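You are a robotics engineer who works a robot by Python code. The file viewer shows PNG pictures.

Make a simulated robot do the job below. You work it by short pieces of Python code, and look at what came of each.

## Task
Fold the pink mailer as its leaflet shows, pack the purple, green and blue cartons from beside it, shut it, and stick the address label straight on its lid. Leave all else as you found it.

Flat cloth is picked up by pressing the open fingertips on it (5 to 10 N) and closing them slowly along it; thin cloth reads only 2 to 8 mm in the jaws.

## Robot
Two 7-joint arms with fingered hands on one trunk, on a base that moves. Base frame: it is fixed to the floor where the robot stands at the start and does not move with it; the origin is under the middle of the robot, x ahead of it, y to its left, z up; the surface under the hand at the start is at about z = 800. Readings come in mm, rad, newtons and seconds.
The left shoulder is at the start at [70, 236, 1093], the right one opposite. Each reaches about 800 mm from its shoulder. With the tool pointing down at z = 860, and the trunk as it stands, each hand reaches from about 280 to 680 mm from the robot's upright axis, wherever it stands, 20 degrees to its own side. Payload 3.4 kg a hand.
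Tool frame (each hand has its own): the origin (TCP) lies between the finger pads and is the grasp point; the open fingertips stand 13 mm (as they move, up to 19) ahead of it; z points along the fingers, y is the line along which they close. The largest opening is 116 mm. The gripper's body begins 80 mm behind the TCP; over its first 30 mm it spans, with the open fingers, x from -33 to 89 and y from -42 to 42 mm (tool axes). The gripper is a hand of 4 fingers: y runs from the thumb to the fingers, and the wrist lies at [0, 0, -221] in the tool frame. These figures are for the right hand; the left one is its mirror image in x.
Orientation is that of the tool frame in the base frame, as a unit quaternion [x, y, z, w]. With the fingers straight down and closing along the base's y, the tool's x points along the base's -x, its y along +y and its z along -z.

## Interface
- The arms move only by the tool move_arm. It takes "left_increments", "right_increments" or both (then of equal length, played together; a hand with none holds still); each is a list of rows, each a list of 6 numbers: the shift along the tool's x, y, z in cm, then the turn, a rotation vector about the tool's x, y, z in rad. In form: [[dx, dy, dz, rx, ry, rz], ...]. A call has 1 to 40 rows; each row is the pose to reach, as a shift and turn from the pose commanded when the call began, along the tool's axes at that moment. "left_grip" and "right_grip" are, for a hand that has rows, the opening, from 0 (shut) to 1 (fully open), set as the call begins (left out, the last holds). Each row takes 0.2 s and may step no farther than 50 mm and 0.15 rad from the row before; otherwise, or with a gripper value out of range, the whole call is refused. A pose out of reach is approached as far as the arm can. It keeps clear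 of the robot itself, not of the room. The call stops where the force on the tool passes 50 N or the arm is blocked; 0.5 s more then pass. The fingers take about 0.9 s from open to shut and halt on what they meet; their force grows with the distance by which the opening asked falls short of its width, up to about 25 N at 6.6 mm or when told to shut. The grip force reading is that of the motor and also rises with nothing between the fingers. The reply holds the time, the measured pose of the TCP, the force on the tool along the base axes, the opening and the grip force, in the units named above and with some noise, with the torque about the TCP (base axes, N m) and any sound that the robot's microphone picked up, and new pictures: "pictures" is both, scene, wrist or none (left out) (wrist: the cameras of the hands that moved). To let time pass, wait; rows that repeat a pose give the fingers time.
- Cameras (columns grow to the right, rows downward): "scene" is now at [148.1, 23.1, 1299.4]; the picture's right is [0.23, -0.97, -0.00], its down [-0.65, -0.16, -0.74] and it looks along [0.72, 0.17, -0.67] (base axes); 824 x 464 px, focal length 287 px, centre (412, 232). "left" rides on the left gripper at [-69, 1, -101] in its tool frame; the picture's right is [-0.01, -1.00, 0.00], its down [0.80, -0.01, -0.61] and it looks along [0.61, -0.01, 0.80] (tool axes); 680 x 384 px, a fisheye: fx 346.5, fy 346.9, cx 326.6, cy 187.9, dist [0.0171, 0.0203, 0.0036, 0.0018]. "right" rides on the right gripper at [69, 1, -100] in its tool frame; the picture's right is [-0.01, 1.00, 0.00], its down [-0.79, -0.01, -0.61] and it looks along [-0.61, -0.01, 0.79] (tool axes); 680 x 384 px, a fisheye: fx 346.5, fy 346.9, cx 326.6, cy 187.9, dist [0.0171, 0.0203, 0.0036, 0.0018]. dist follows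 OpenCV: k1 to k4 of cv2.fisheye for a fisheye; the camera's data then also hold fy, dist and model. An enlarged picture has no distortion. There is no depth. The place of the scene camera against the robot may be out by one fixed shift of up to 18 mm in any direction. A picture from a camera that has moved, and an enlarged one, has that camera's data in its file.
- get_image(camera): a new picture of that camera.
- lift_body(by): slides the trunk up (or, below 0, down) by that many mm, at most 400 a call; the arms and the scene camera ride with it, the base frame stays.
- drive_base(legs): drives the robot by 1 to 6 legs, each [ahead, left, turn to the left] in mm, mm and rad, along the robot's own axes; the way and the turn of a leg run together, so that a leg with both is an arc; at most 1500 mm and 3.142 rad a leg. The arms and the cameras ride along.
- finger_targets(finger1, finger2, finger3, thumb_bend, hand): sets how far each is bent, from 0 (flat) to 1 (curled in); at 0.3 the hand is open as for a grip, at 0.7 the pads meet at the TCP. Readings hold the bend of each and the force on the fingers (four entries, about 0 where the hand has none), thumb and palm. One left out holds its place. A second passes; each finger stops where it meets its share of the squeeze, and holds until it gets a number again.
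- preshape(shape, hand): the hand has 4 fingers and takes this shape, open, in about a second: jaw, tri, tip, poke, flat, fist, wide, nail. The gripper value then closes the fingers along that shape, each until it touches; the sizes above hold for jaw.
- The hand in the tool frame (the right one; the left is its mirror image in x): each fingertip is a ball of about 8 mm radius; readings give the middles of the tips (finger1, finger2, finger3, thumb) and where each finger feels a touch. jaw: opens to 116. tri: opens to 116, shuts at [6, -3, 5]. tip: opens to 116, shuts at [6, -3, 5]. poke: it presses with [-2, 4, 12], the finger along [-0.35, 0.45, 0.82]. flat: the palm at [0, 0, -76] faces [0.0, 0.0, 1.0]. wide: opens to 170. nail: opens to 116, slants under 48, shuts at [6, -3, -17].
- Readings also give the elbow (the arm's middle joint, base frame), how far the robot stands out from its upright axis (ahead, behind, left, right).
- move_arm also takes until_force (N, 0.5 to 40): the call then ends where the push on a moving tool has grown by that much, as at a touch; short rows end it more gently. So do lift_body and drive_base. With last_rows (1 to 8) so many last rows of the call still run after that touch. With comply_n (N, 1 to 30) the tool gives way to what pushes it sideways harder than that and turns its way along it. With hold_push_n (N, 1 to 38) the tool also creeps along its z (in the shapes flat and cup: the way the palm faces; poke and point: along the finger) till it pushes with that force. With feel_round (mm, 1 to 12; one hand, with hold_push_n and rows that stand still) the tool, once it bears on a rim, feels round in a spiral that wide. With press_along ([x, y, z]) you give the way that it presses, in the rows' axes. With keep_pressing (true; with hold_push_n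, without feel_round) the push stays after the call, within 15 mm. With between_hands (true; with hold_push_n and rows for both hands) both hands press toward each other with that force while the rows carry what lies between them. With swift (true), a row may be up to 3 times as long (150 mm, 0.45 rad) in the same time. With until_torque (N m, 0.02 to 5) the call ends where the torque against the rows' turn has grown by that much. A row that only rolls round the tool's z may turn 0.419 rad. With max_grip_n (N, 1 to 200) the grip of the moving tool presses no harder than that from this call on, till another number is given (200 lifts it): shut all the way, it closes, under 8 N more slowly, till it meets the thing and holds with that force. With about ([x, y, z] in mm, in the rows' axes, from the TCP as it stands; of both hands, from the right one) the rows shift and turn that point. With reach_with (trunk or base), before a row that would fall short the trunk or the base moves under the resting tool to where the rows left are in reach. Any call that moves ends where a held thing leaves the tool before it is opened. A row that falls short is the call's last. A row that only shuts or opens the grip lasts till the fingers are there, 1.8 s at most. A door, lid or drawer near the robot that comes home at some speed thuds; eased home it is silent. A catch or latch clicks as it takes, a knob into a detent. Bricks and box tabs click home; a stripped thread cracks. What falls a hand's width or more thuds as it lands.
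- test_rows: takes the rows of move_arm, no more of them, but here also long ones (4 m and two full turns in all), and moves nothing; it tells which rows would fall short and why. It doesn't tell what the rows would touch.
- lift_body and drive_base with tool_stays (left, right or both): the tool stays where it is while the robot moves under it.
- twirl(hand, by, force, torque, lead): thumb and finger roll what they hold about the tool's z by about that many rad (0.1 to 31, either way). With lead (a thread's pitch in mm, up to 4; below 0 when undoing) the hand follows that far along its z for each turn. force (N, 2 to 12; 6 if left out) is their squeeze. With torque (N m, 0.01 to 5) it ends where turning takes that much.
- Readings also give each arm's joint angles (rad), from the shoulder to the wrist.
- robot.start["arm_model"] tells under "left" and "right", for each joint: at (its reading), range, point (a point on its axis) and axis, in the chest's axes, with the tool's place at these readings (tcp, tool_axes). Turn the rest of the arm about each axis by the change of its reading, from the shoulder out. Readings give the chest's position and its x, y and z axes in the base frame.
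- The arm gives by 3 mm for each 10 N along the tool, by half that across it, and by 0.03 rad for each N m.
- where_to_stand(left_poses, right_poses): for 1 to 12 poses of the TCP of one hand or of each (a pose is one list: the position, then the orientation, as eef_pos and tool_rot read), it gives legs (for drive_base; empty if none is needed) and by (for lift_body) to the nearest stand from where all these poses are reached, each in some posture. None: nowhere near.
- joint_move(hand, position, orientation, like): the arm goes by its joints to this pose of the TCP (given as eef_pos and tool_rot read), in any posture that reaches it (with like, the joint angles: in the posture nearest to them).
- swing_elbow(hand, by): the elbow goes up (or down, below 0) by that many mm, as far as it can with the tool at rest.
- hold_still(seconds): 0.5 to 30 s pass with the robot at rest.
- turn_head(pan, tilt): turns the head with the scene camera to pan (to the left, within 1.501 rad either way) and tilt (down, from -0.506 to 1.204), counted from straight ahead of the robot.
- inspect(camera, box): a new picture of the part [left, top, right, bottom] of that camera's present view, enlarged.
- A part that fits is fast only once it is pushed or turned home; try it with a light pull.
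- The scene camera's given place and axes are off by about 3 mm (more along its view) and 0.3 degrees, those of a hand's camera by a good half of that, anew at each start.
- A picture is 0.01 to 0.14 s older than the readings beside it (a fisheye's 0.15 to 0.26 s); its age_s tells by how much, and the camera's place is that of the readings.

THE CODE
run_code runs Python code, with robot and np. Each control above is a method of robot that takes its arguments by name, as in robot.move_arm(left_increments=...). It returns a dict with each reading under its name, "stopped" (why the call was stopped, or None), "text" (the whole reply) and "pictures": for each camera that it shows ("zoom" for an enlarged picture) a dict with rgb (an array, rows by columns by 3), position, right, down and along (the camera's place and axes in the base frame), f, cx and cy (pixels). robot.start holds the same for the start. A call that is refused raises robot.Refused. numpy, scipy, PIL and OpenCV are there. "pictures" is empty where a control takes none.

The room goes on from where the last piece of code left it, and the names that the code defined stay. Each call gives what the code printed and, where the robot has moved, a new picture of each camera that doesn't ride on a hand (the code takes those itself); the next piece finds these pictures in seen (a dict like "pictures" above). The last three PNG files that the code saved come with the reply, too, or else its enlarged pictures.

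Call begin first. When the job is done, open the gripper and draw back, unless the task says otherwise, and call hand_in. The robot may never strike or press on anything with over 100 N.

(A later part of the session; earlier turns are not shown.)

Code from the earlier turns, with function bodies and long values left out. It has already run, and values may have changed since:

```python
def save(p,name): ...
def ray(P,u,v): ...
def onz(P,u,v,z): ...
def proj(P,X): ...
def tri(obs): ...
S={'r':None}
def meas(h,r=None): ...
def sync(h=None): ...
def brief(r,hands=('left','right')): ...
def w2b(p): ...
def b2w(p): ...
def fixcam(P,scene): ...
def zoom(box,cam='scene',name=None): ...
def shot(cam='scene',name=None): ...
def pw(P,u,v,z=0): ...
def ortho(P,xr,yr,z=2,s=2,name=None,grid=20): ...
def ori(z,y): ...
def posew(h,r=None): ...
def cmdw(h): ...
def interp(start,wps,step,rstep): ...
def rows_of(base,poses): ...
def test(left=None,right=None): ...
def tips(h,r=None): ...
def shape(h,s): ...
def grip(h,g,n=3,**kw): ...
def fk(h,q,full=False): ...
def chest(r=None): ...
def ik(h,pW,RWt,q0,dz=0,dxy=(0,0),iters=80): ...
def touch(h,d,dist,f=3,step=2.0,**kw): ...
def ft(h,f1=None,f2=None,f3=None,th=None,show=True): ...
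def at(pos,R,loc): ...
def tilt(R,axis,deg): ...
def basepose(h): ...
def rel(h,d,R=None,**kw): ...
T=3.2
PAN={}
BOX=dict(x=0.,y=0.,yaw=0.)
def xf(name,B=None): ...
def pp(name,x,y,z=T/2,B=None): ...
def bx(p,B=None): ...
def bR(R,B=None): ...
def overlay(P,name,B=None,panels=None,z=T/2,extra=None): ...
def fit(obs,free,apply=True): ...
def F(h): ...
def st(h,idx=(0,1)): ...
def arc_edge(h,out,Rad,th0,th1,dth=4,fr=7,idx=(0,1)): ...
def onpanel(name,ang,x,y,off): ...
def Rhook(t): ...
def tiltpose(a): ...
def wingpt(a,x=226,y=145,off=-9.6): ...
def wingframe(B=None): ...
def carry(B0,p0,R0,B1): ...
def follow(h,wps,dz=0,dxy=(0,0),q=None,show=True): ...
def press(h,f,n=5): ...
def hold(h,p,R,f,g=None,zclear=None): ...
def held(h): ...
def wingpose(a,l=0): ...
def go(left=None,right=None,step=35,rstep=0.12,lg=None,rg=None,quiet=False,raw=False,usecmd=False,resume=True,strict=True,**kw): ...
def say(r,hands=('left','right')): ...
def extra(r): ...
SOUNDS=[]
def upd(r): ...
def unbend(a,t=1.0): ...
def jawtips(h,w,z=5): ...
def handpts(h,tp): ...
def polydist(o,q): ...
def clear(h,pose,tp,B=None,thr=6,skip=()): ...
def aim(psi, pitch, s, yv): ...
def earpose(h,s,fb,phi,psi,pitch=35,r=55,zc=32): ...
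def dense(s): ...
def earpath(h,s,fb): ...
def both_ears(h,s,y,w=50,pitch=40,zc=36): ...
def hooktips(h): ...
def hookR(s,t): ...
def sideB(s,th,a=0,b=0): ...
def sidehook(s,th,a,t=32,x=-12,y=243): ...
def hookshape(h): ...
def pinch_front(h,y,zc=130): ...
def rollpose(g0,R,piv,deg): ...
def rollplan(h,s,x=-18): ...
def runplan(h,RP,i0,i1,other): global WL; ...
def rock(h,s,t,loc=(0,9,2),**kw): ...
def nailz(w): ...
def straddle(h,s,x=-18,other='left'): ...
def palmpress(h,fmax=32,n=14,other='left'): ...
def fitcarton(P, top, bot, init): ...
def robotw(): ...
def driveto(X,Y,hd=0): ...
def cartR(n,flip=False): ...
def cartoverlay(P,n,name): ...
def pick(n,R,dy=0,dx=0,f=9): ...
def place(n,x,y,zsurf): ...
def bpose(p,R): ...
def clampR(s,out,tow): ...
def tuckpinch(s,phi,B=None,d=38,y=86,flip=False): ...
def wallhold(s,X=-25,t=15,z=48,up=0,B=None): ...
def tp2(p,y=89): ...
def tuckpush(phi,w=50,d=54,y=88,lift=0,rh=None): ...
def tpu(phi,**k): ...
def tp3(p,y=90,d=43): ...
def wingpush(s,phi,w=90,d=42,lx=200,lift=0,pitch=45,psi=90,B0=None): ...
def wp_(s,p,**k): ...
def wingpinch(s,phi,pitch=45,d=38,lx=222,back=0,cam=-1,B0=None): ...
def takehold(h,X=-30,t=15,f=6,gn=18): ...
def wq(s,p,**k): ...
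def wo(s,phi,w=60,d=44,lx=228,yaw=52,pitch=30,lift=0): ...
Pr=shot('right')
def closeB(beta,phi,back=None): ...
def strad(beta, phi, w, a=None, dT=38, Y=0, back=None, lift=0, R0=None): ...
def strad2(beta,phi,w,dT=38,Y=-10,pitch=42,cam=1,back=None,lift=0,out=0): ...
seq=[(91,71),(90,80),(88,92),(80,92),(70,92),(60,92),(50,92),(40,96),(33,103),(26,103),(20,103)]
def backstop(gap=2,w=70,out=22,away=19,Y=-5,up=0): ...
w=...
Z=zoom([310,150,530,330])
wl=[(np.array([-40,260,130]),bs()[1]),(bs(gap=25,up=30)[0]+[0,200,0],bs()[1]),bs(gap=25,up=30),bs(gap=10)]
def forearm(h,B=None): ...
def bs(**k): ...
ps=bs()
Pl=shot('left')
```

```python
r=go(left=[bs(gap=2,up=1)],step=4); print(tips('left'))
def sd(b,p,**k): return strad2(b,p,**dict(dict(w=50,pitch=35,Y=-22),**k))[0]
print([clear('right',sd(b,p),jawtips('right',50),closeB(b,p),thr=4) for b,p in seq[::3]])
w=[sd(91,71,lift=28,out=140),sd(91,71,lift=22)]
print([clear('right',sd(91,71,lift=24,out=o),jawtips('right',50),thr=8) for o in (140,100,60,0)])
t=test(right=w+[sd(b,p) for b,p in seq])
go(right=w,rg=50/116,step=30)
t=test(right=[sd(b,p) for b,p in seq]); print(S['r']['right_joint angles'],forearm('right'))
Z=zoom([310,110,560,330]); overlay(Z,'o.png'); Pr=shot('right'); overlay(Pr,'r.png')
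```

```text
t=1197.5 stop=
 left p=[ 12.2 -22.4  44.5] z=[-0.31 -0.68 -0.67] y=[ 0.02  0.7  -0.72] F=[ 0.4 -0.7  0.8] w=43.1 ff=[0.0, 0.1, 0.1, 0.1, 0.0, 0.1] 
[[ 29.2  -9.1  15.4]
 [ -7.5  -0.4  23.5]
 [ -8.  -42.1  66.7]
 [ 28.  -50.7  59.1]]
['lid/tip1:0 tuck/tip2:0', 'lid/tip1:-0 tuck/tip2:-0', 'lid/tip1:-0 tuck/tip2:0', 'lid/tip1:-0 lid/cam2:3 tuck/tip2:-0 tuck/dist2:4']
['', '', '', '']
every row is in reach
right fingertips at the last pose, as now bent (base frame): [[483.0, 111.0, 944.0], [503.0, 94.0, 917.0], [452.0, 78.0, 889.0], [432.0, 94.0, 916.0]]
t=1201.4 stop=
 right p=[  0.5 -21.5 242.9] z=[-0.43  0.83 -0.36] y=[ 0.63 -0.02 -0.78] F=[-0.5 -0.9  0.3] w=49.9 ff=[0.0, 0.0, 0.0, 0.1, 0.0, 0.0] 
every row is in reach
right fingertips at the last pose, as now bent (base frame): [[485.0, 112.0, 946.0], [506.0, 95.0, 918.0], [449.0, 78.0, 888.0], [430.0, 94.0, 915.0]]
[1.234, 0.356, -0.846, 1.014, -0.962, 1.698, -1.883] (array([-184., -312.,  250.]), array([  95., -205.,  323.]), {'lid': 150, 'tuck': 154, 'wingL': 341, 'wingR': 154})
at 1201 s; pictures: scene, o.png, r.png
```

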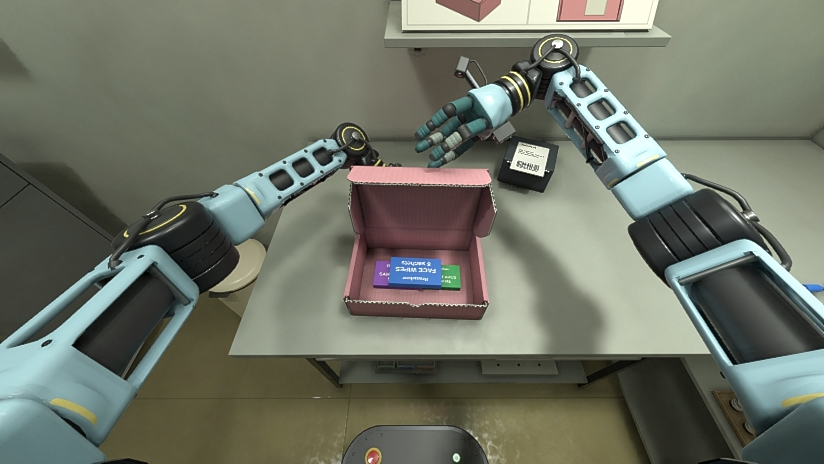

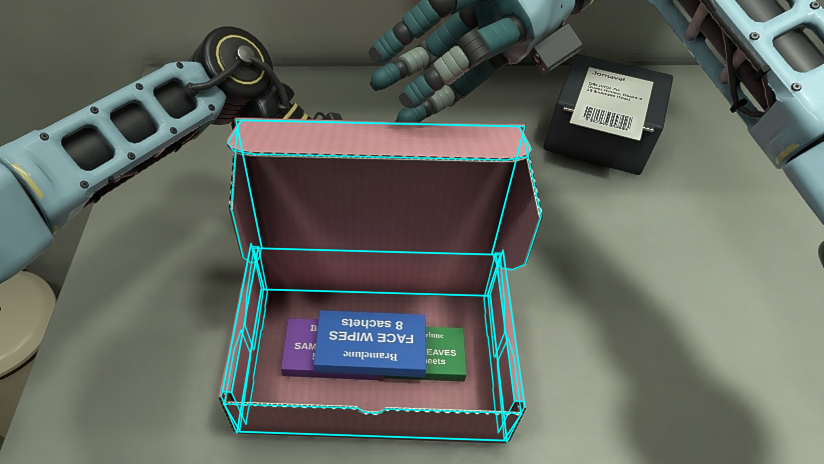

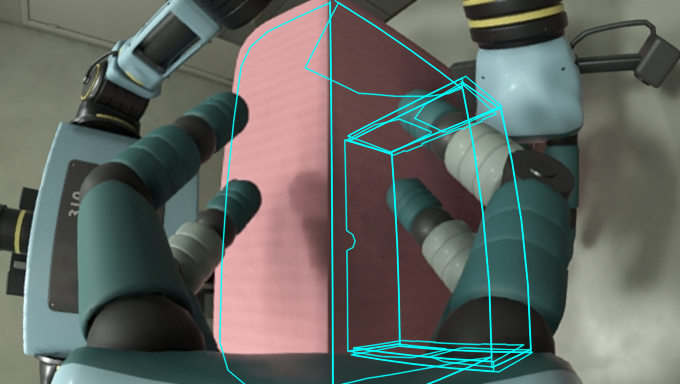

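```python
def path(a,b,n): return [sd(a[0]+(b[0]-a[0])*k/n,a[1]+(b[1]-a[1])*k/n) for k in range(1,n+1)]
def look(b,p):
    global Z,Pr
    B=closeB(b,p); Z=zoom([320,160,520,335]); overlay(Z,'o.png',B); save(Z,'z0.png'); Pr=shot('right'); overlay(Pr,'r.png',B)
r=go(right=[sd(91,71,lift=6),sd(91,71)]+path((91,71),(88,90),4),step=6,usecmd=True,until_force=9)
r=go(right=path((88,90),(72,92),5),step=10,usecmd=True,until_force=6); print('FL',F('left'))
look(72,92)
```

```text
t=1203.7 stop=
 right p=[-27.9 -22.1 223.1] z=[-0.36  0.83 -0.43] y=[ 0.74 -0.02 -0.67] F=[-1.4 -0.9  2.4] w=50.4 ff=[0.1, 0.1, 2.1, 0.0, 0.1, 0.0] [None, None, [-22.9, -30.6, 8.2], None]
t=1205.8 stop=
 right p=[-68.9 -20.8 213. ] z=[-0.22  0.83 -0.52] y=[ 0.9  -0.03 -0.43] F=[ 0.1 -1.5  3. ] w=50.2 ff=[0.0, 0.1, 2.2, 0.1, 0.1, 0.1] [None, None, [-21.8, -28.4, 7.9], None]
FL [-0.2  0.4  0.8]
at 1206 s; pictures: scene, o.png, z0.png, r.png
```

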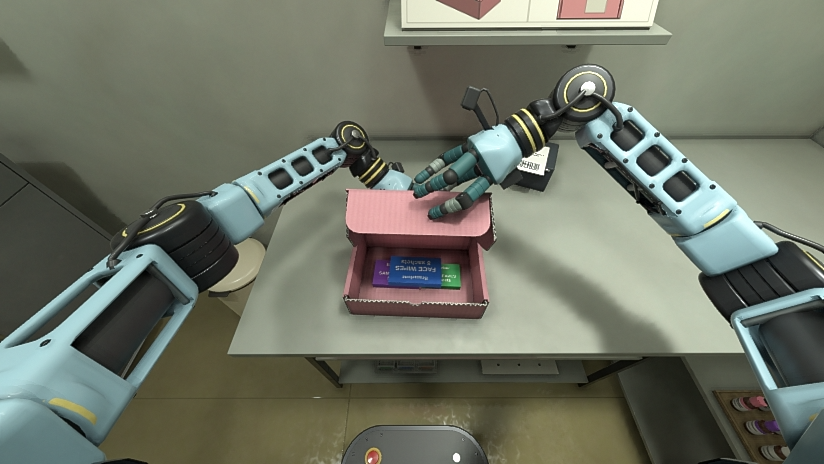

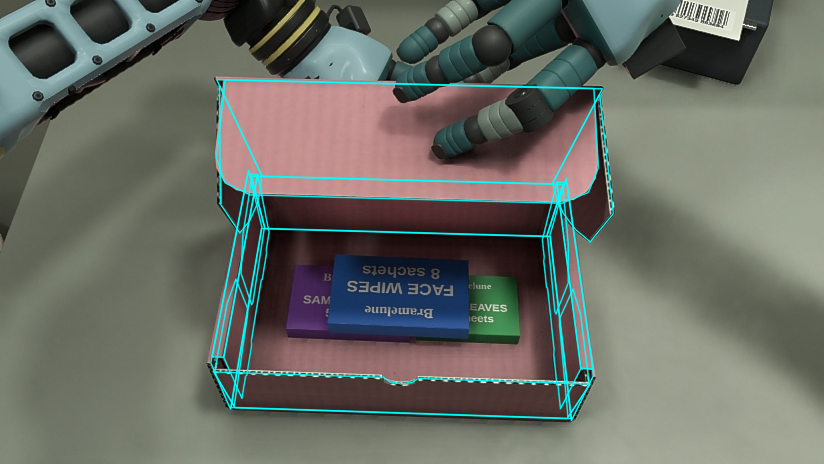

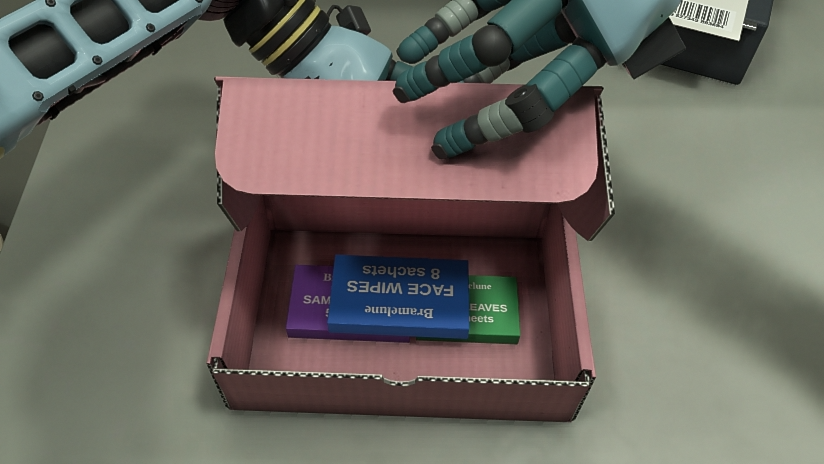

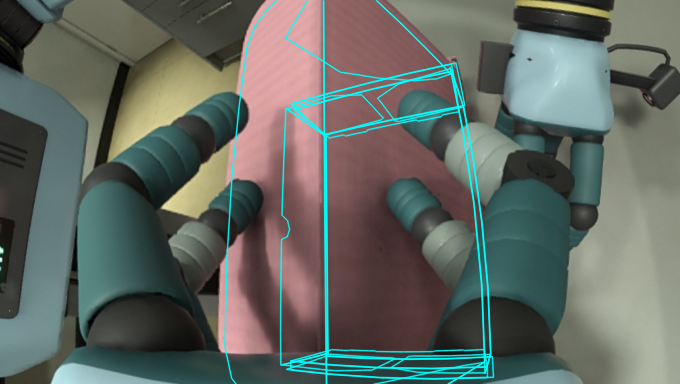

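```python
r=go(right=path((72,92),(63,92),4),step=6,usecmd=True,until_force=5); print('FL',F('left'))
if not r['stopped']: r=go(right=path((63,92),(55,92),4),step=6,usecmd=True,until_force=5); print('FL',F('left'),S['r']['left_finger forces'])
look(55,92)
```

```text
SOUND: heard: click, click
t=1207.3 stop=
 right p=[-87.8 -19.3 204. ] z=[-0.14  0.82 -0.55] y=[ 0.96 -0.03 -0.28] F=[ 1.9 -0.7  4.1] w=50.6 ff=[0.0, 2.3, 2.3, 0.1, 0.0, 0.0] [None, [-22.2, 30.0, 7.2], [-21.9, -28.1, 6.1], None]
  >> heard: click, click
FL [-0.4  0.2 -1.3]
t=1208.7 stop=
 right p=[-106.1  -20.5  195.5] z=[-0.05  0.82 -0.56] y=[ 0.99 -0.03 -0.14] F=[2.7 1.  7.1] w=50.3 ff=[0.0, 4.5, 2.7, 0.0, 0.0, 0.0] [None, [-20.1, 29.0, 7.2], [-21.9, -29.3, 7.1], None]
FL [-0.1  0.  -0.1] [0.1, 0.0, 0.0, 0.0, 0.1, 0.1]
at 1209 s; pictures: scene, o.png, z0.png, r.png
```

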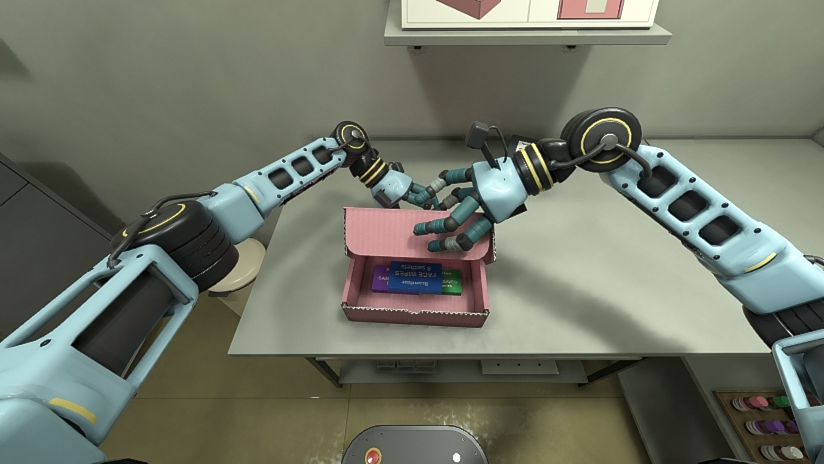

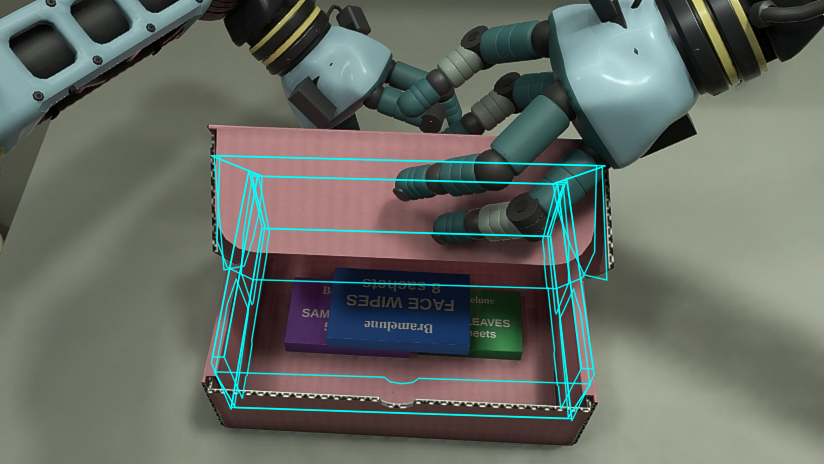

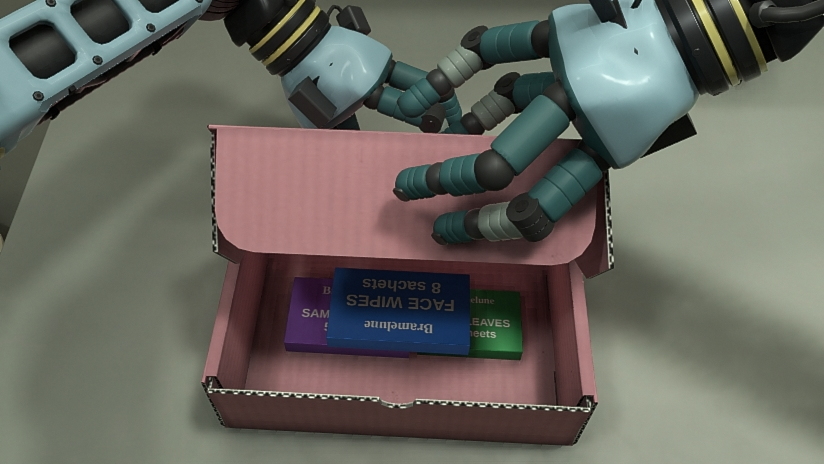

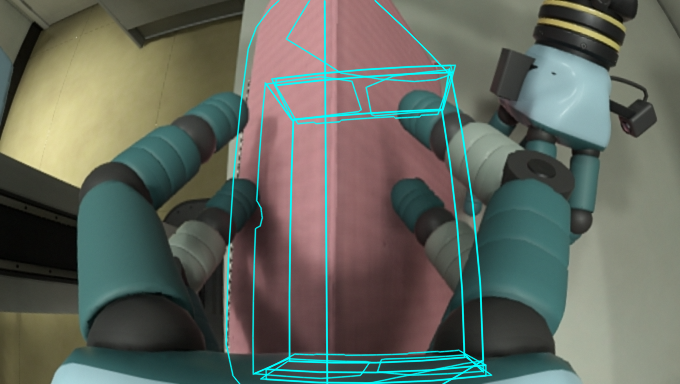

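```python
Za=zoom([435,225,525,330],name='z0.png'); Zb=zoom([315,225,405,330],name='z1.png'); Pl=shot('left','l.png')
print(SOUNDS[-6:])
```

```text
[(667.8, 'heard: click, click'), (773.5, 'heard: click, click'), (1207.3, 'heard: click, click')]
at 1209 s; pictures: z0.png, z1.png, l.png
```

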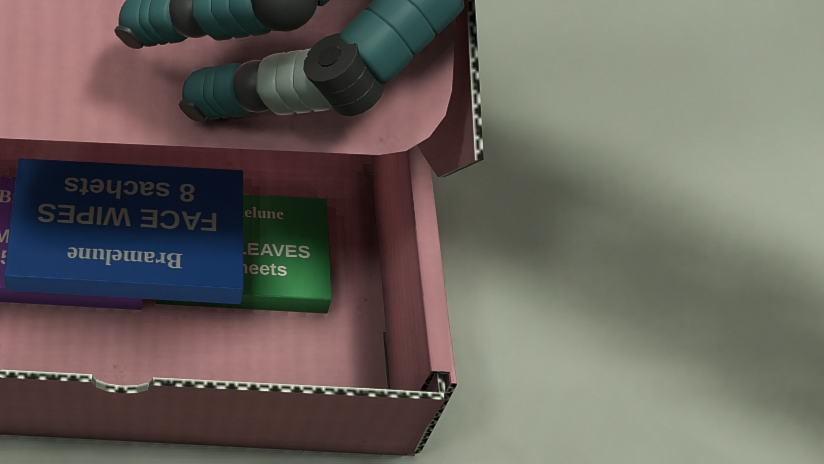

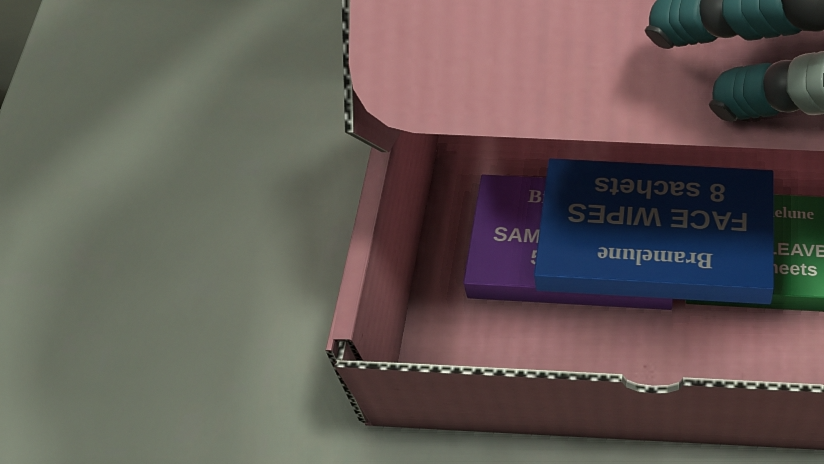

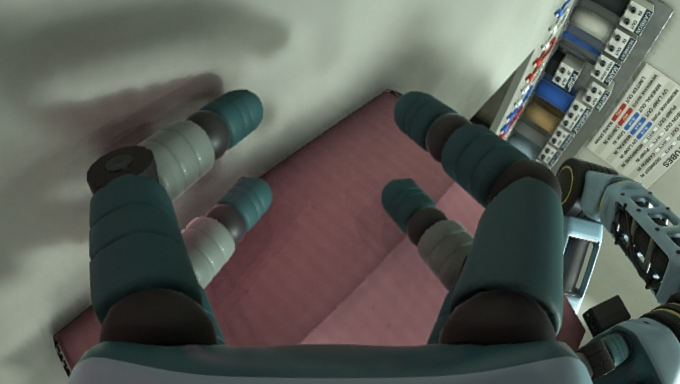

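```python
r=go(right=path((55,92),(72,90),5)+path((72,90),(88,75),4),step=10,usecmd=True)
go(right=[sd(90,72,lift=24),sd(90,72,lift=28,out=150)],step=25,quiet=True)
go(left=[bs(gap=20,up=30),(bs(gap=20,up=30)[0]+[0,220,20],bs()[1]),(np.array([-100,260,150]),bs()[1])],quiet=True)
Z=zoom([310,150,530,340],name='z0.png'); overlay(Z,'o.png')
```

```text
t=1211.8 stop=
 right p=[-24.3 -22.6 228.4] z=[-0.39  0.83 -0.4 ] y=[ 0.69 -0.02 -0.72] F=[ 0.4 -0.   0.1] w=49.6 ff=[0.0, 0.0, 0.0, 0.0, 0.1, 0.0]
at 1218 s; pictures: scene, z0.png, o.png
```

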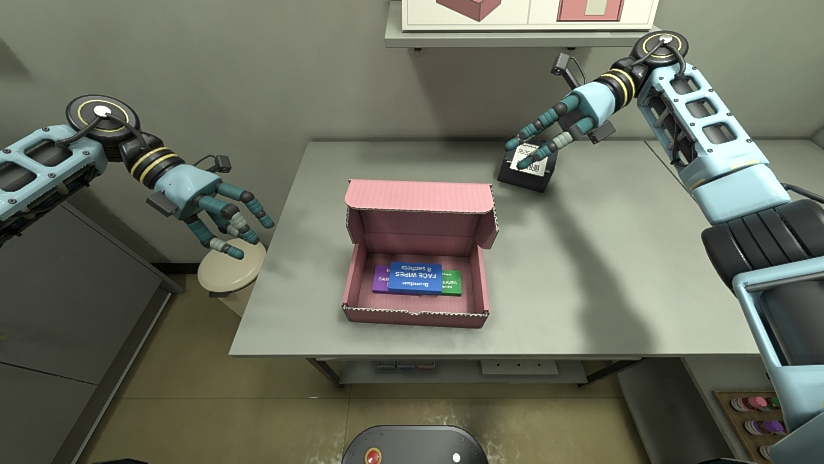

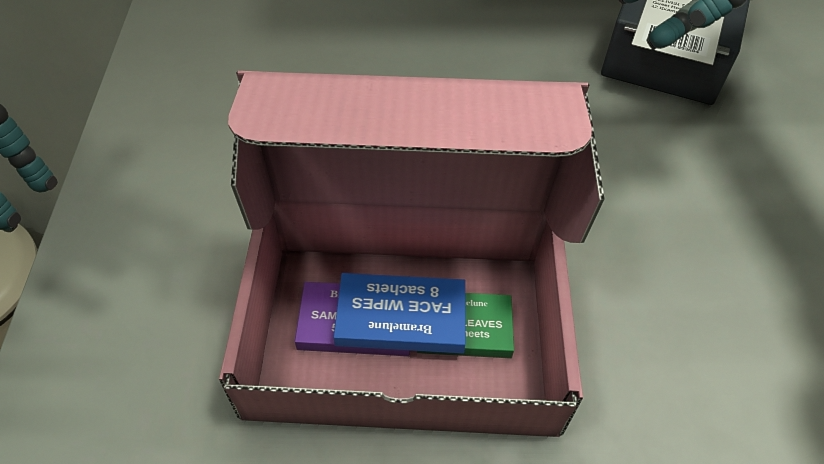

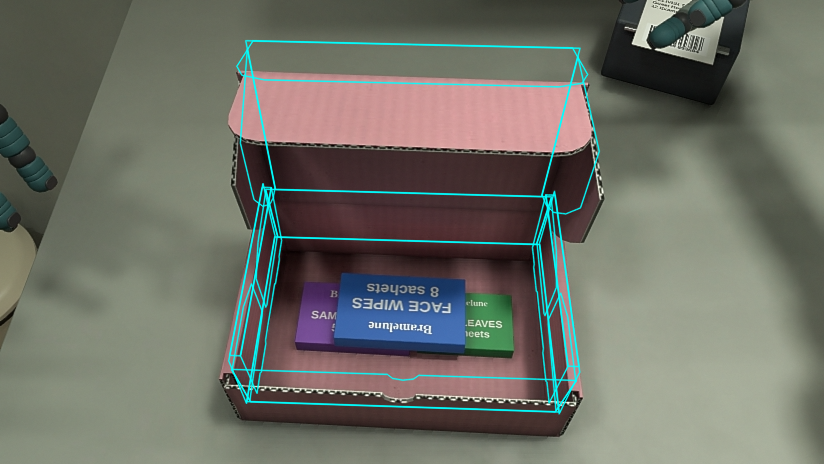

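```python
obs=[(Z,'lid',(296.6,106.7),(238,73)),(Z,'lid',(296.6,-106.7),(587,85)),(Z,'wingL',(268,170),(234,183)),(Z,'wingL',(213,170),(249,228)),(Z,'wingR',(268,-170),(602,197)),(Z,'wingR',(213,-170),(583,241)),
(Z,'front',(-148.9,114.7),(224,386)),(Z,'front',(-148.9,-114.7),(577,402)),(Z,'base',(-76.1,114.7),(243,418)),(Z,'base',(-76.1,-114.7),(559,433)),(Z,'tuck',(363.3,82),(256,142)),(Z,'tuck',(363.3,-82),(562,154)),(Z,'back',(148.9,-106.7),(546,210)),(Z,'back',(148.9,106.7),(277,202))]
fit(obs,['x','y','yaw','lid','tuck','wingR','wingL','back','front'])
overlay(Z,'o.png')
Za=zoom([440,225,520,325],name='z0.png'); Zb=zoom([320,225,400,325],name='z1.png')
```

```text
{'x': -108.0, 'y': -4.1, 'yaw': -2.4, 'lid': 4.1, 'tuck': 75.9, 'wingR': 81.7, 'wingL': 91.5, 'back': 91.9, 'front': 85.4} res mm [ 0.7 -0.4  0.7 -0.5 -0.4  0.4  0.4  0.8  0.6  0.1 -0.6  0.6  1.3 -0.2  0.1  0.4  2.1  0.2 -2.6  0.4  1.5  0.  -0.7 -0.4 -1.2  0.7 -2.1 -1.4]
at 1218 s; pictures: o.png, z0.png, z1.png
```

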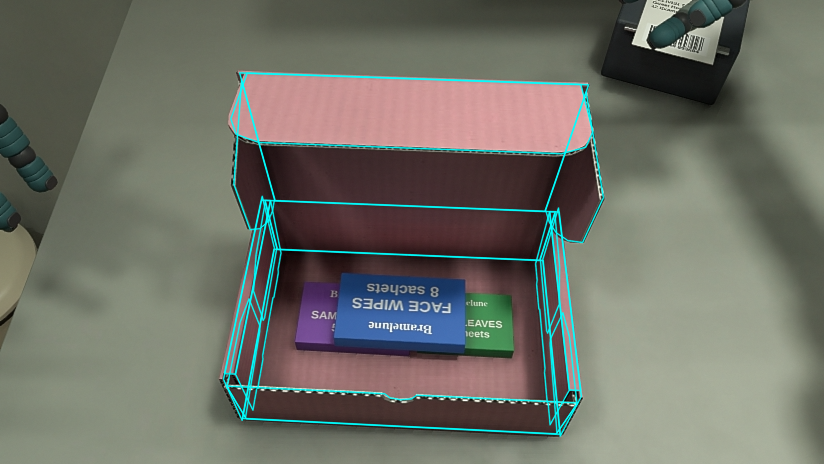

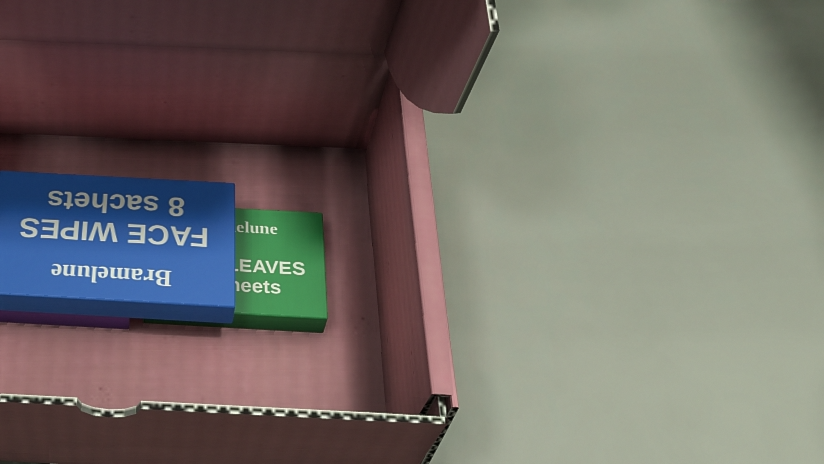

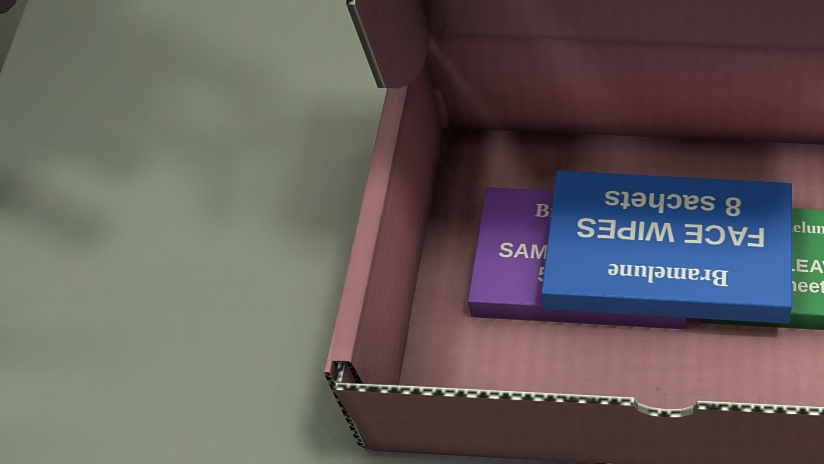

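```python
go(right=[(np.array([-100,-280,220]),aim(90,35,-1,'+x'))],quiet=True)
driveto(-600,-4,0); sync('left'); sync('right')
def tq(phi,yaw=55,d=42,Y=0,back=0,cam=1):
    B=dict(BOX,tuck=phi); Rm,t=xf('tuck',B); a=np.radians(yaw)
    R=ori(Rm@np.array([-np.cos(a),np.sin(a),0]),Rm@np.array([0,0,cam*1.]))
    return at(pp('tuck',296.6+d,Y,T/2,B),R,[0,0,4+back])
for cam in (1,-1):
  for yaw in (50,60):
    print(cam,yaw,[clear('right',tq(p,yaw,cam=cam),jawtips('right',3),dict(BOX,tuck=p),thr=8,skip=('tuck',)) for p in (76,50,25)],clear('right',tq(76,yaw,cam=cam),jawtips('right',30),thr=8))
    ww=[tq(76,yaw,back=70,cam=cam)]+[tq(p,yaw,cam=cam) for p in range(76,20,-6)]
    t=robot.test_rows(right_increments=rows_of(basepose('right'),ww)); print('   ',t['text'][:130].split('\n')[0])
for X,t in ((-42,18),(-42,25)):
    print([clear('left',wallhold(1,X=X,t=t,up=up),jawtips('left',44),thr=10) for up in (80,40,0)])
print(S['r']['right_joint angles'])
```

```text
robot (array([-596.1,   -8.3]), np.float64(0.6016056848873649)) None
1 50 ['', '', ''] tuck/cam:4 tuck/palm:4
    every row is in reach
1 60 ['wingR/cam:7', '', ''] tuck/palm:-5 tuck/cam:1 wingR/cam:7
    every row is in reach
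-1 50 ['', '', ''] tuck/cam2:3 tuck/palm:4
    every row is in reach
-1 60 ['', '', ''] tuck/palm:-5 tuck/cam2:0
    right hand would fall short: row 1, 2 (row 1: joint 7 at its end (1 is at the shoulder); short by 82.0 mm and 0.541 rad; another p
['wingL/knuckle3:9', '', 'front/tip2:10']
['', '', '']
[0.614, 1.573, -0.52, 1.829, -0.625, 1.372, -2.89]
at 1222 s; pictures: scene
```

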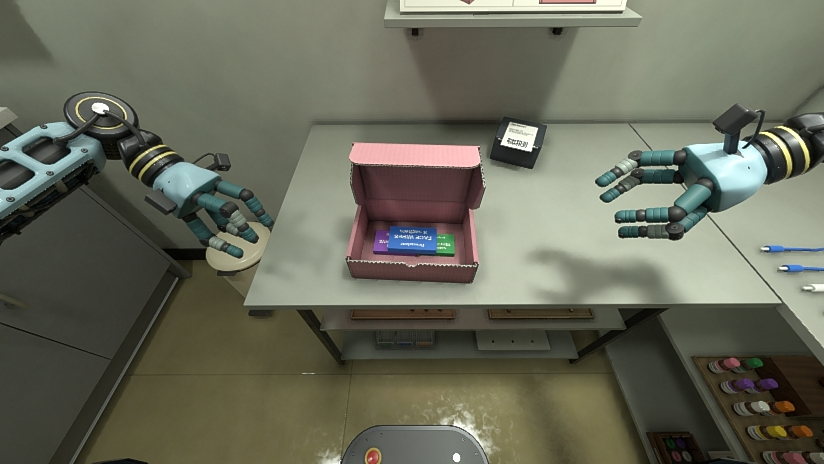

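```python
Z=zoom([310,110,540,300]); overlay(Z,'o2.png')
go(left=[(np.array([-150,220,150]),hookR(1,20))],lg=0.38,quiet=True)
takehold('left',X=-41,t=19,f=7,gn=14)
go(right=[(tq(76,46,back=110)[0]+[0,-60,0],tq(76,46)[1]),tq(76,46,back=70)],rg=0.3,quiet=True)
go(right=[tq(76,46,back=42)],step=20)
t=test(right=[tq(p,46) for p in range(76,20,-6)]); print(S['r']['right_joint angles'])
Pr=shot('right'); overlay(Pr,'r.png'); Z=zoom([310,110,540,300]); overlay(Z,'o.png')
```

```text
every row is in reach
left fingertips at the last pose, as now bent (base frame): [[448.0, 250.0, 838.0], [411.0, 240.0, 837.0], [426.0, 185.0, 857.0], [463.0, 195.0, 857.0]]
 | 
t=1230.0 stop=
 left p=[-142.3  113.4   51.7] z=[-0.01 -0.33 -0.95] y=[ 0.04  0.94 -0.33] F=[ 0.5 -1.  -0.3] w=5.4 ff=[13.6, 12.1, 11.4, 0.0, 14.4, 0.1] [[-19.5, 7.3, 5.6], [18.5, 6.3, 6.1], [19.6, -4.1, 1.5], [-18.8, -3.8, 3.0]]
left pressing [-0.4  0.8  5.7] [-140.7  112.7   50.1] [15.2, 12.8, 11.5, 0.1]
t=1235.2 stop=
 right p=[-175.6 -159.4  235.3] z=[ 0.64  0.76 -0.08] y=[ 0.01 -0.11 -0.99] F=[0.2 0.4 0.5] w=33.1 ff=[0.0, 0.1, 0.0, 0.0, 0.0, 0.1] 
  >> right hand out of reach, approached as far as the arm can: row 17 (row 17: joint 4 at its end (1 is at the shoulder); short by 7.0 mm and 0.105 rad)
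Traceback (most recent call last):
  File "code169", line 4, in <module>
    go(right=[(tq(76,46,back=110)[0]+[0,-60,0],tq(76,46)[1]),tq(76,46,back=70)],rg=0.3,quiet=True)
    ~~^^^^^^^^^^^^^^^^^^^^^^^^^^^^^^^^^^^^^^^^^^^^^^^^^^^^^^^^^^^^^^^^^^^^^^^^^^^^^^^^^^^^^^^^^^^^
  File "code53", line 33, in go
    if strict: raise RuntimeError('out of reach')
               ^^^^^^^^^^^^^^^^^^^^^^^^^^^^^^^^^^
RuntimeError: out of reach
at 1235 s; pictures: scene, o2.png
```

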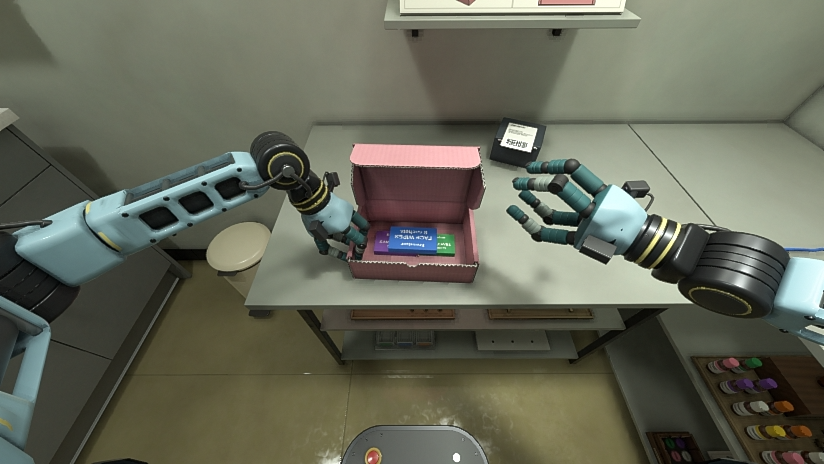

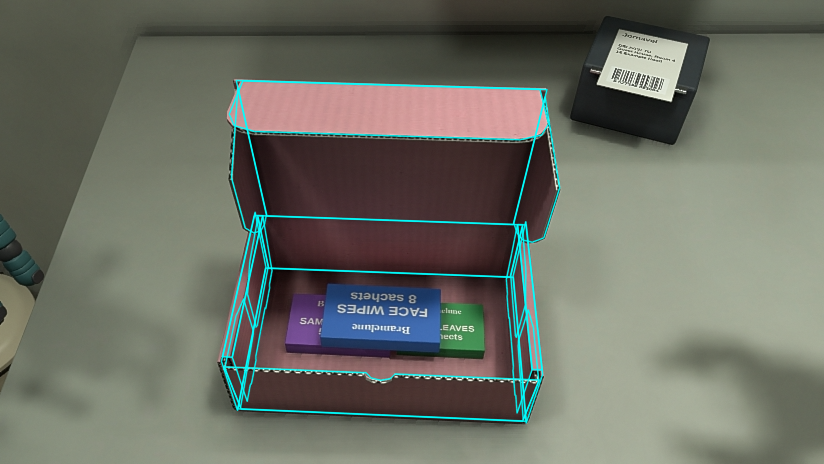

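```python
ww=[(tq(76,48,back=70)[0]+[0,-30,0],tq(76,48)[1]),tq(76,48,back=58)]
t=test(right=ww+[tq(p,48) for p in range(76,20,-6)])
go(right=ww,step=20)
t=test(right=[tq(p,48) for p in range(76,20,-6)]); print(S['r']['right_joint angles'])
Pr=shot('right'); overlay(Pr,'r.png'); Z=zoom([310,110,540,300]); overlay(Z,'o.png')
```

```text
every row is in reach
right fingertips at the last pose, as now bent (base frame): [[533.0, 114.0, 1033.0], [513.0, 135.0, 1058.0], [556.0, 147.0, 1081.0], [575.0, 126.0, 1057.0]]
t=1239.2 stop=
 right p=[-131.7  -48.8  232. ] z=[ 0.7   0.71 -0.09] y=[-0.13  0.01 -0.99] F=[-0.8 -0.9 -0.2] w=33.1 ff=[0.1, 0.1, 0.0, 0.0, 0.0, 0.1] 
every row is in reach
right fingertips at the last pose, as now bent (base frame): [[532.0, 114.0, 1033.0], [513.0, 135.0, 1058.0], [555.0, 147.0, 1082.0], [574.0, 126.0, 1057.0]]
[1.972, 1.094, -2.248, 2.452, -0.517, -0.565, -0.97]
at 1239 s; pictures: scene, r.png, o.png
```

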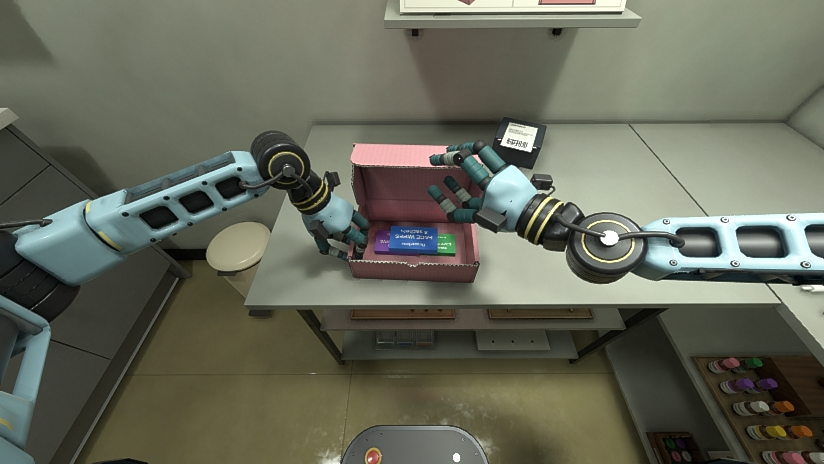

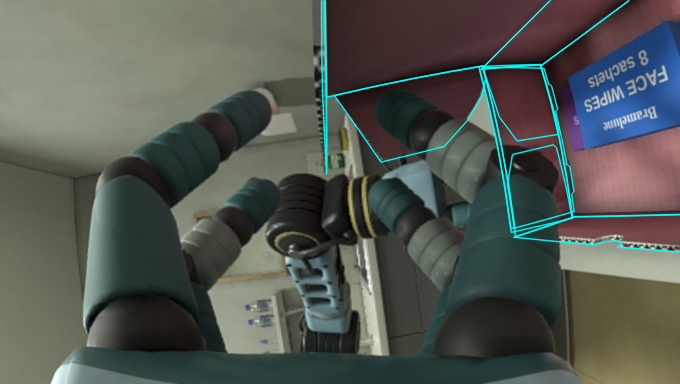

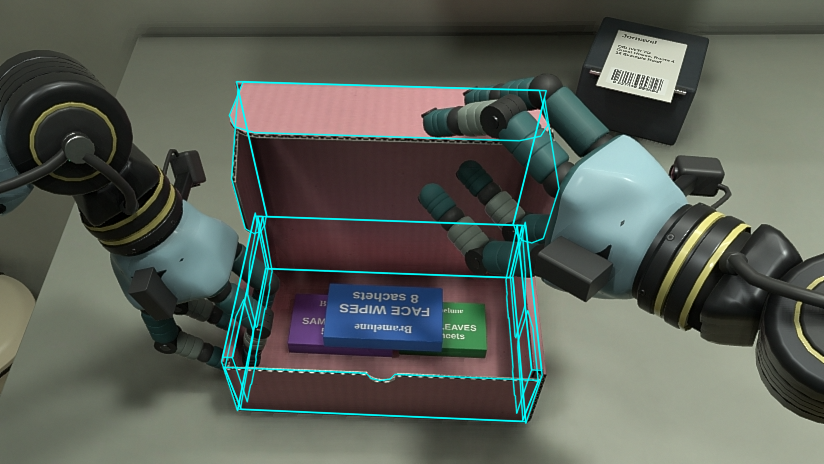

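```python
BOX.update(y=-6.0)
go(right=[tq(76,48)],step=15,quiet=True)
r=grip('right',0,n=6,max_grip_n=20); say(r,['right'])
for a,b in ((76,52),(52,27)):
    r=go(right=[tq(p,48) for p in np.linspace(a,b,6)[1:]],rstep=0.11,usecmd=True,quiet=True)
    print(b,'FR',F('right'),'FL',F('left'),'tq',r['right_torque'],'err',(posew('right')[0]-tq(b,48)[0]).round(1),r['right_joint angles'])
r=go(right=[tq(p,48) for p in np.linspace(27,58,7)[1:]],rstep=0.11,usecmd=True,quiet=True); print(r['right_torque'])
grip('right',0.3,n=4)
t=test(right=[tq(58,48,back=62)]); go(right=[tq(58,48,back=62)],step=20)
B=dict(BOX,tuck=58)
Pr=shot('right'); overlay(Pr,'r.png',B); Z=zoom([310,110,540,300]); overlay(Z,'o.png',B)
```

```text
t=1242.9 stop=
 right p=[-91.9  -9.  228. ] z=[ 0.69  0.72 -0.09] y=[-0.13  0.   -0.99] F=[0.1 0.8 1. ] w=0.3 ff=[19.4, 18.9, 18.7, 0.0, 21.2, 0.0] [[18.2, 2.3, 4.3], [-18.6, 3.0, 4.0], [-18.4, -0.3, 4.8], [18.3, -1.0, 3.0]]
52 FR [ 0.8  0.3 -2.3] FL [-0.3  0.2  7.4] tq [-0.06, -0.02, -0.09] err [ 1.6  1.  -0.2] [2.272, 0.766, -2.295, 2.192, 0.161, -0.288, -0.873]
27 FR [-0.1  0.6 -3.2] FL [0.6 0.1 6.8] tq [-0.06, -0.05, -0.07] err [ 1.3  1.3 -1.4] [2.571, 0.463, -2.56, 1.923, 0.379, 0.255, -0.454]
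[0.03, 0.06, -0.07]
every row is in reach
right fingertips at the last pose, as now bent (base frame): [[508.0, 56.0, 1028.0], [477.0, 74.0, 1041.0], [498.0, 81.0, 1086.0], [530.0, 62.0, 1075.0]]
t=1252.1 stop=
 right p=[-129.4  -52.1  260.3] z=[ 0.63  0.72 -0.29] y=[-0.44  0.02 -0.9 ] F=[-0.2 -0.7 -0.1] w=35.5 ff=[0.1, 0.1, 0.1, 0.1, 0.1, 0.0]
at 1252 s; pictures: scene, r.png, o.png
```

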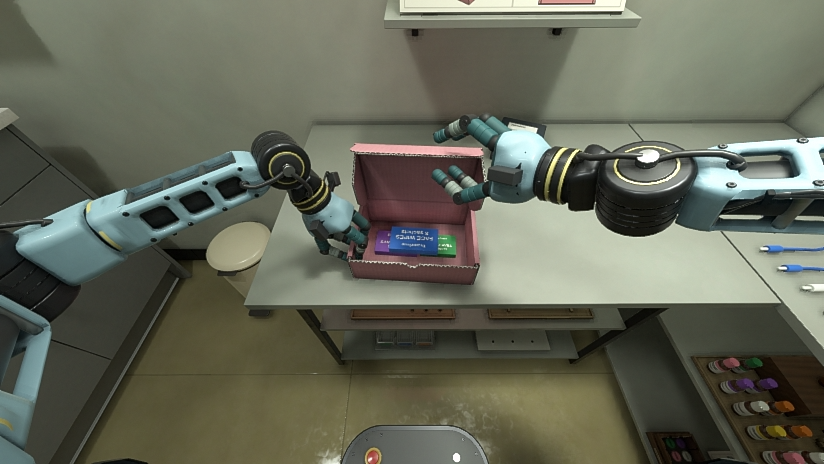

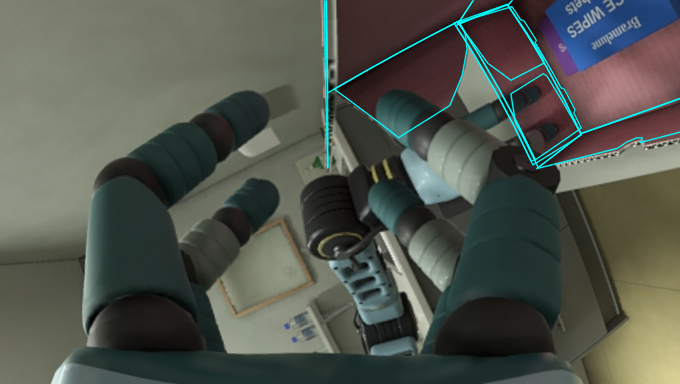

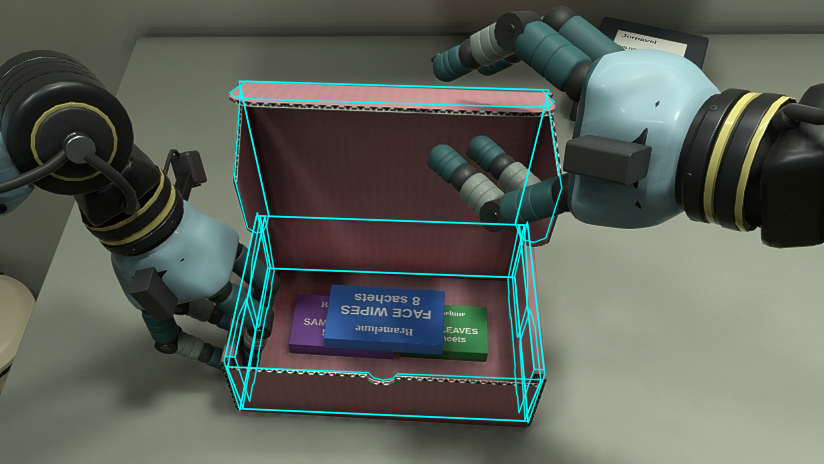

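```python
BOX.update(tuck=60,y=-7,yaw=-2.7,x=-109)
p,R=posew('right')
Rw=wo(-1,60,lx=218)[1]
ww=[(np.array([-150,-120,265]),R),(np.array([-140,-220,240]),tp2(60)[1]),(np.array([-130,-230,180]),wq(-1,25)[1]),(wo(-1,55,lx=218)[0]+[-15,-45,20],Rw),wo(-1,58,lx=218)]
t=test(right=ww+[wo(-1,p,lx=218,d=42) for p in range(72,136,9)])
print([clear('right',w_,jawtips('right',60),thr=10) for w_ in interp(posew('right'),ww,35,0.2)])
```

```text
right hand would fall short: row 2, 3 (row 2: joint 3, 7 at its end (1 is at the shoulder); short by 91.0 mm and 0.628 rad; another posture of the arm reaches the last pose; with reach_with the robot looks for a place from which the rows are in reach)
right fingertips at the last pose, as now bent (base frame): [[498.0, 65.0, 901.0], [507.0, 79.0, 935.0], [547.0, 50.0, 938.0], [539.0, 34.0, 904.0]]
['', '', '', '', '', '', '', '', '', '', '', '', '', '', '', '', '', '', '']
at 1252 s; pictures: scene
```

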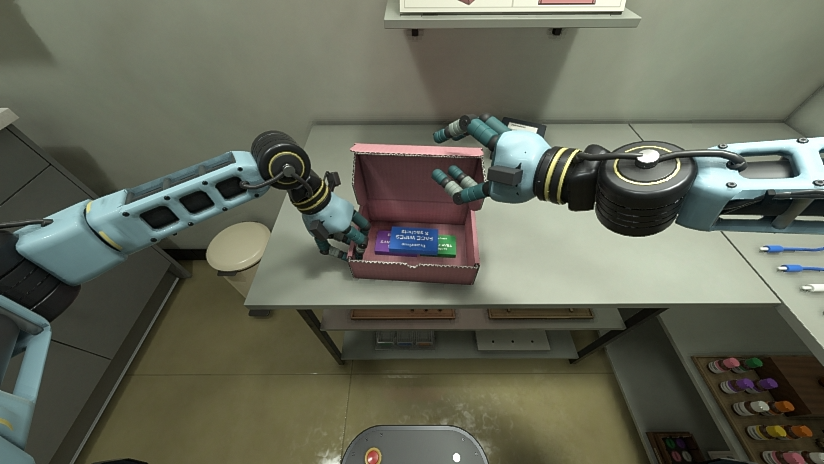

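```python
print(S['r']['right_joint angles'])
ww=[(np.array([-150,-110,262]),R),(np.array([-150,-165,200]),Rw),(wo(-1,55,lx=218)[0]+[-15,-30,15],Rw),wo(-1,58,lx=218)]
dn=interp(posew('right'),ww,30,0.14)
t=test(right=dn+[wo(-1,p,lx=218,d=42) for p in range(72,136,9)])
print([clear('right',w_,jawtips('right',60),thr=10) for w_ in dn])
```

```text
[2.461, 1.0, -2.461, 2.421, 0.04, -0.318, -0.92]
right hand would fall short: row 5, 6, 7, 8, 9, 10, 11, 12, 13, 14 (row 5: joint 4 at its end (1 is at the shoulder); short by 8.0 mm and 0.122 rad; another posture of the arm reaches the last pose; with reach_with the robot looks for a place from which the rows are in reach)
right fingertips at the last pose, as now bent (base frame): [[498.0, 65.0, 901.0], [507.0, 79.0, 935.0], [547.0, 50.0, 938.0], [539.0, 34.0, 904.0]]
['', '', '', '', '', '', '', '', '', '', '', '', '', '', '', '', '', '']
at 1252 s; pictures: scene
```

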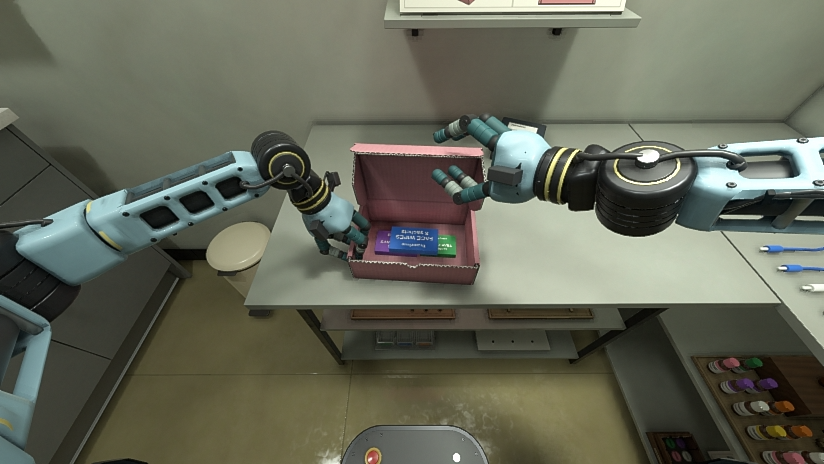

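```python
def wo2(p,**k): return wo(-1,p,**dict(dict(lx=218,yaw=48),**k))
Rw=wo2(60)[1]
ww=[(np.array([-133,-100,268]),R),(np.array([-120,-165,262]),R),(np.array([-108,-190,190]),Rw),(wo2(55)[0]+[-3,-30,10],Rw),wo2(58)]
dn=interp(posew('right'),ww,30,0.14)
t=test(right=dn+[wo2(p,d=42) for p in range(72,136,9)])
print([clear('right',w_,jawtips('right',36 if i<8 else 60),thr=10) for i,w_ in enumerate(dn)])
```

```text
every row is in reach
right fingertips at the last pose, as now bent (base frame): [[496.0, 61.0, 900.0], [504.0, 75.0, 935.0], [547.0, 49.0, 938.0], [540.0, 33.0, 904.0]]
['tuck/tip0:10', '', '', '', '', '', '', '', '', '', '', '', '', '', '', 'wingR/tip1:7', 'wingR/tip1:10', '', '']
at 1252 s; pictures: scene
```

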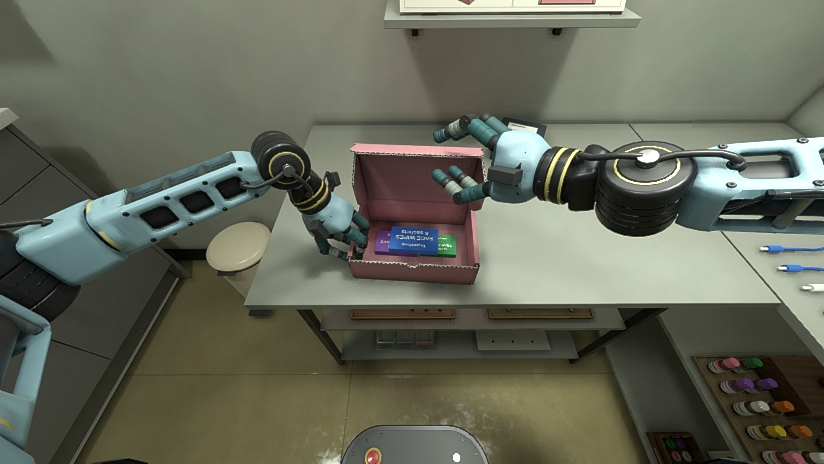

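```python
go(right=ww[:2],step=25,quiet=True)
go(right=ww[2:3],rg=60/116,quiet=True)
go(right=[(ww[3][0]+[-4,0,0],Rw),ww[4]],step=15)
t=test(right=[wo2(p,d=42) for p in range(72,136,9)]); print(F('left'),S['r'].get('left_still pressing with'))
Pr=shot('right'); overlay(Pr,'r.png'); Z=zoom([310,110,540,300]); overlay(Z,'o.png')
```

```text
t=1258.5 stop=
 right p=[-115.  -125.9  122.1] z=[ 0.72  0.54 -0.43] y=[-0.63  0.77 -0.07] F=[0.2 0.4 0.7] w=59.5 ff=[0.1, 0.0, 0.0, 0.1, 0.0, 0.0] 
every row is in reach
right fingertips at the last pose, as now bent (base frame): [[487.0, 68.0, 899.0], [493.0, 83.0, 933.0], [557.0, 42.0, 939.0], [550.0, 26.0, 905.0]]
[-0.5 -1.   7.7] 7
at 1259 s; pictures: scene, r.png, o.png
```

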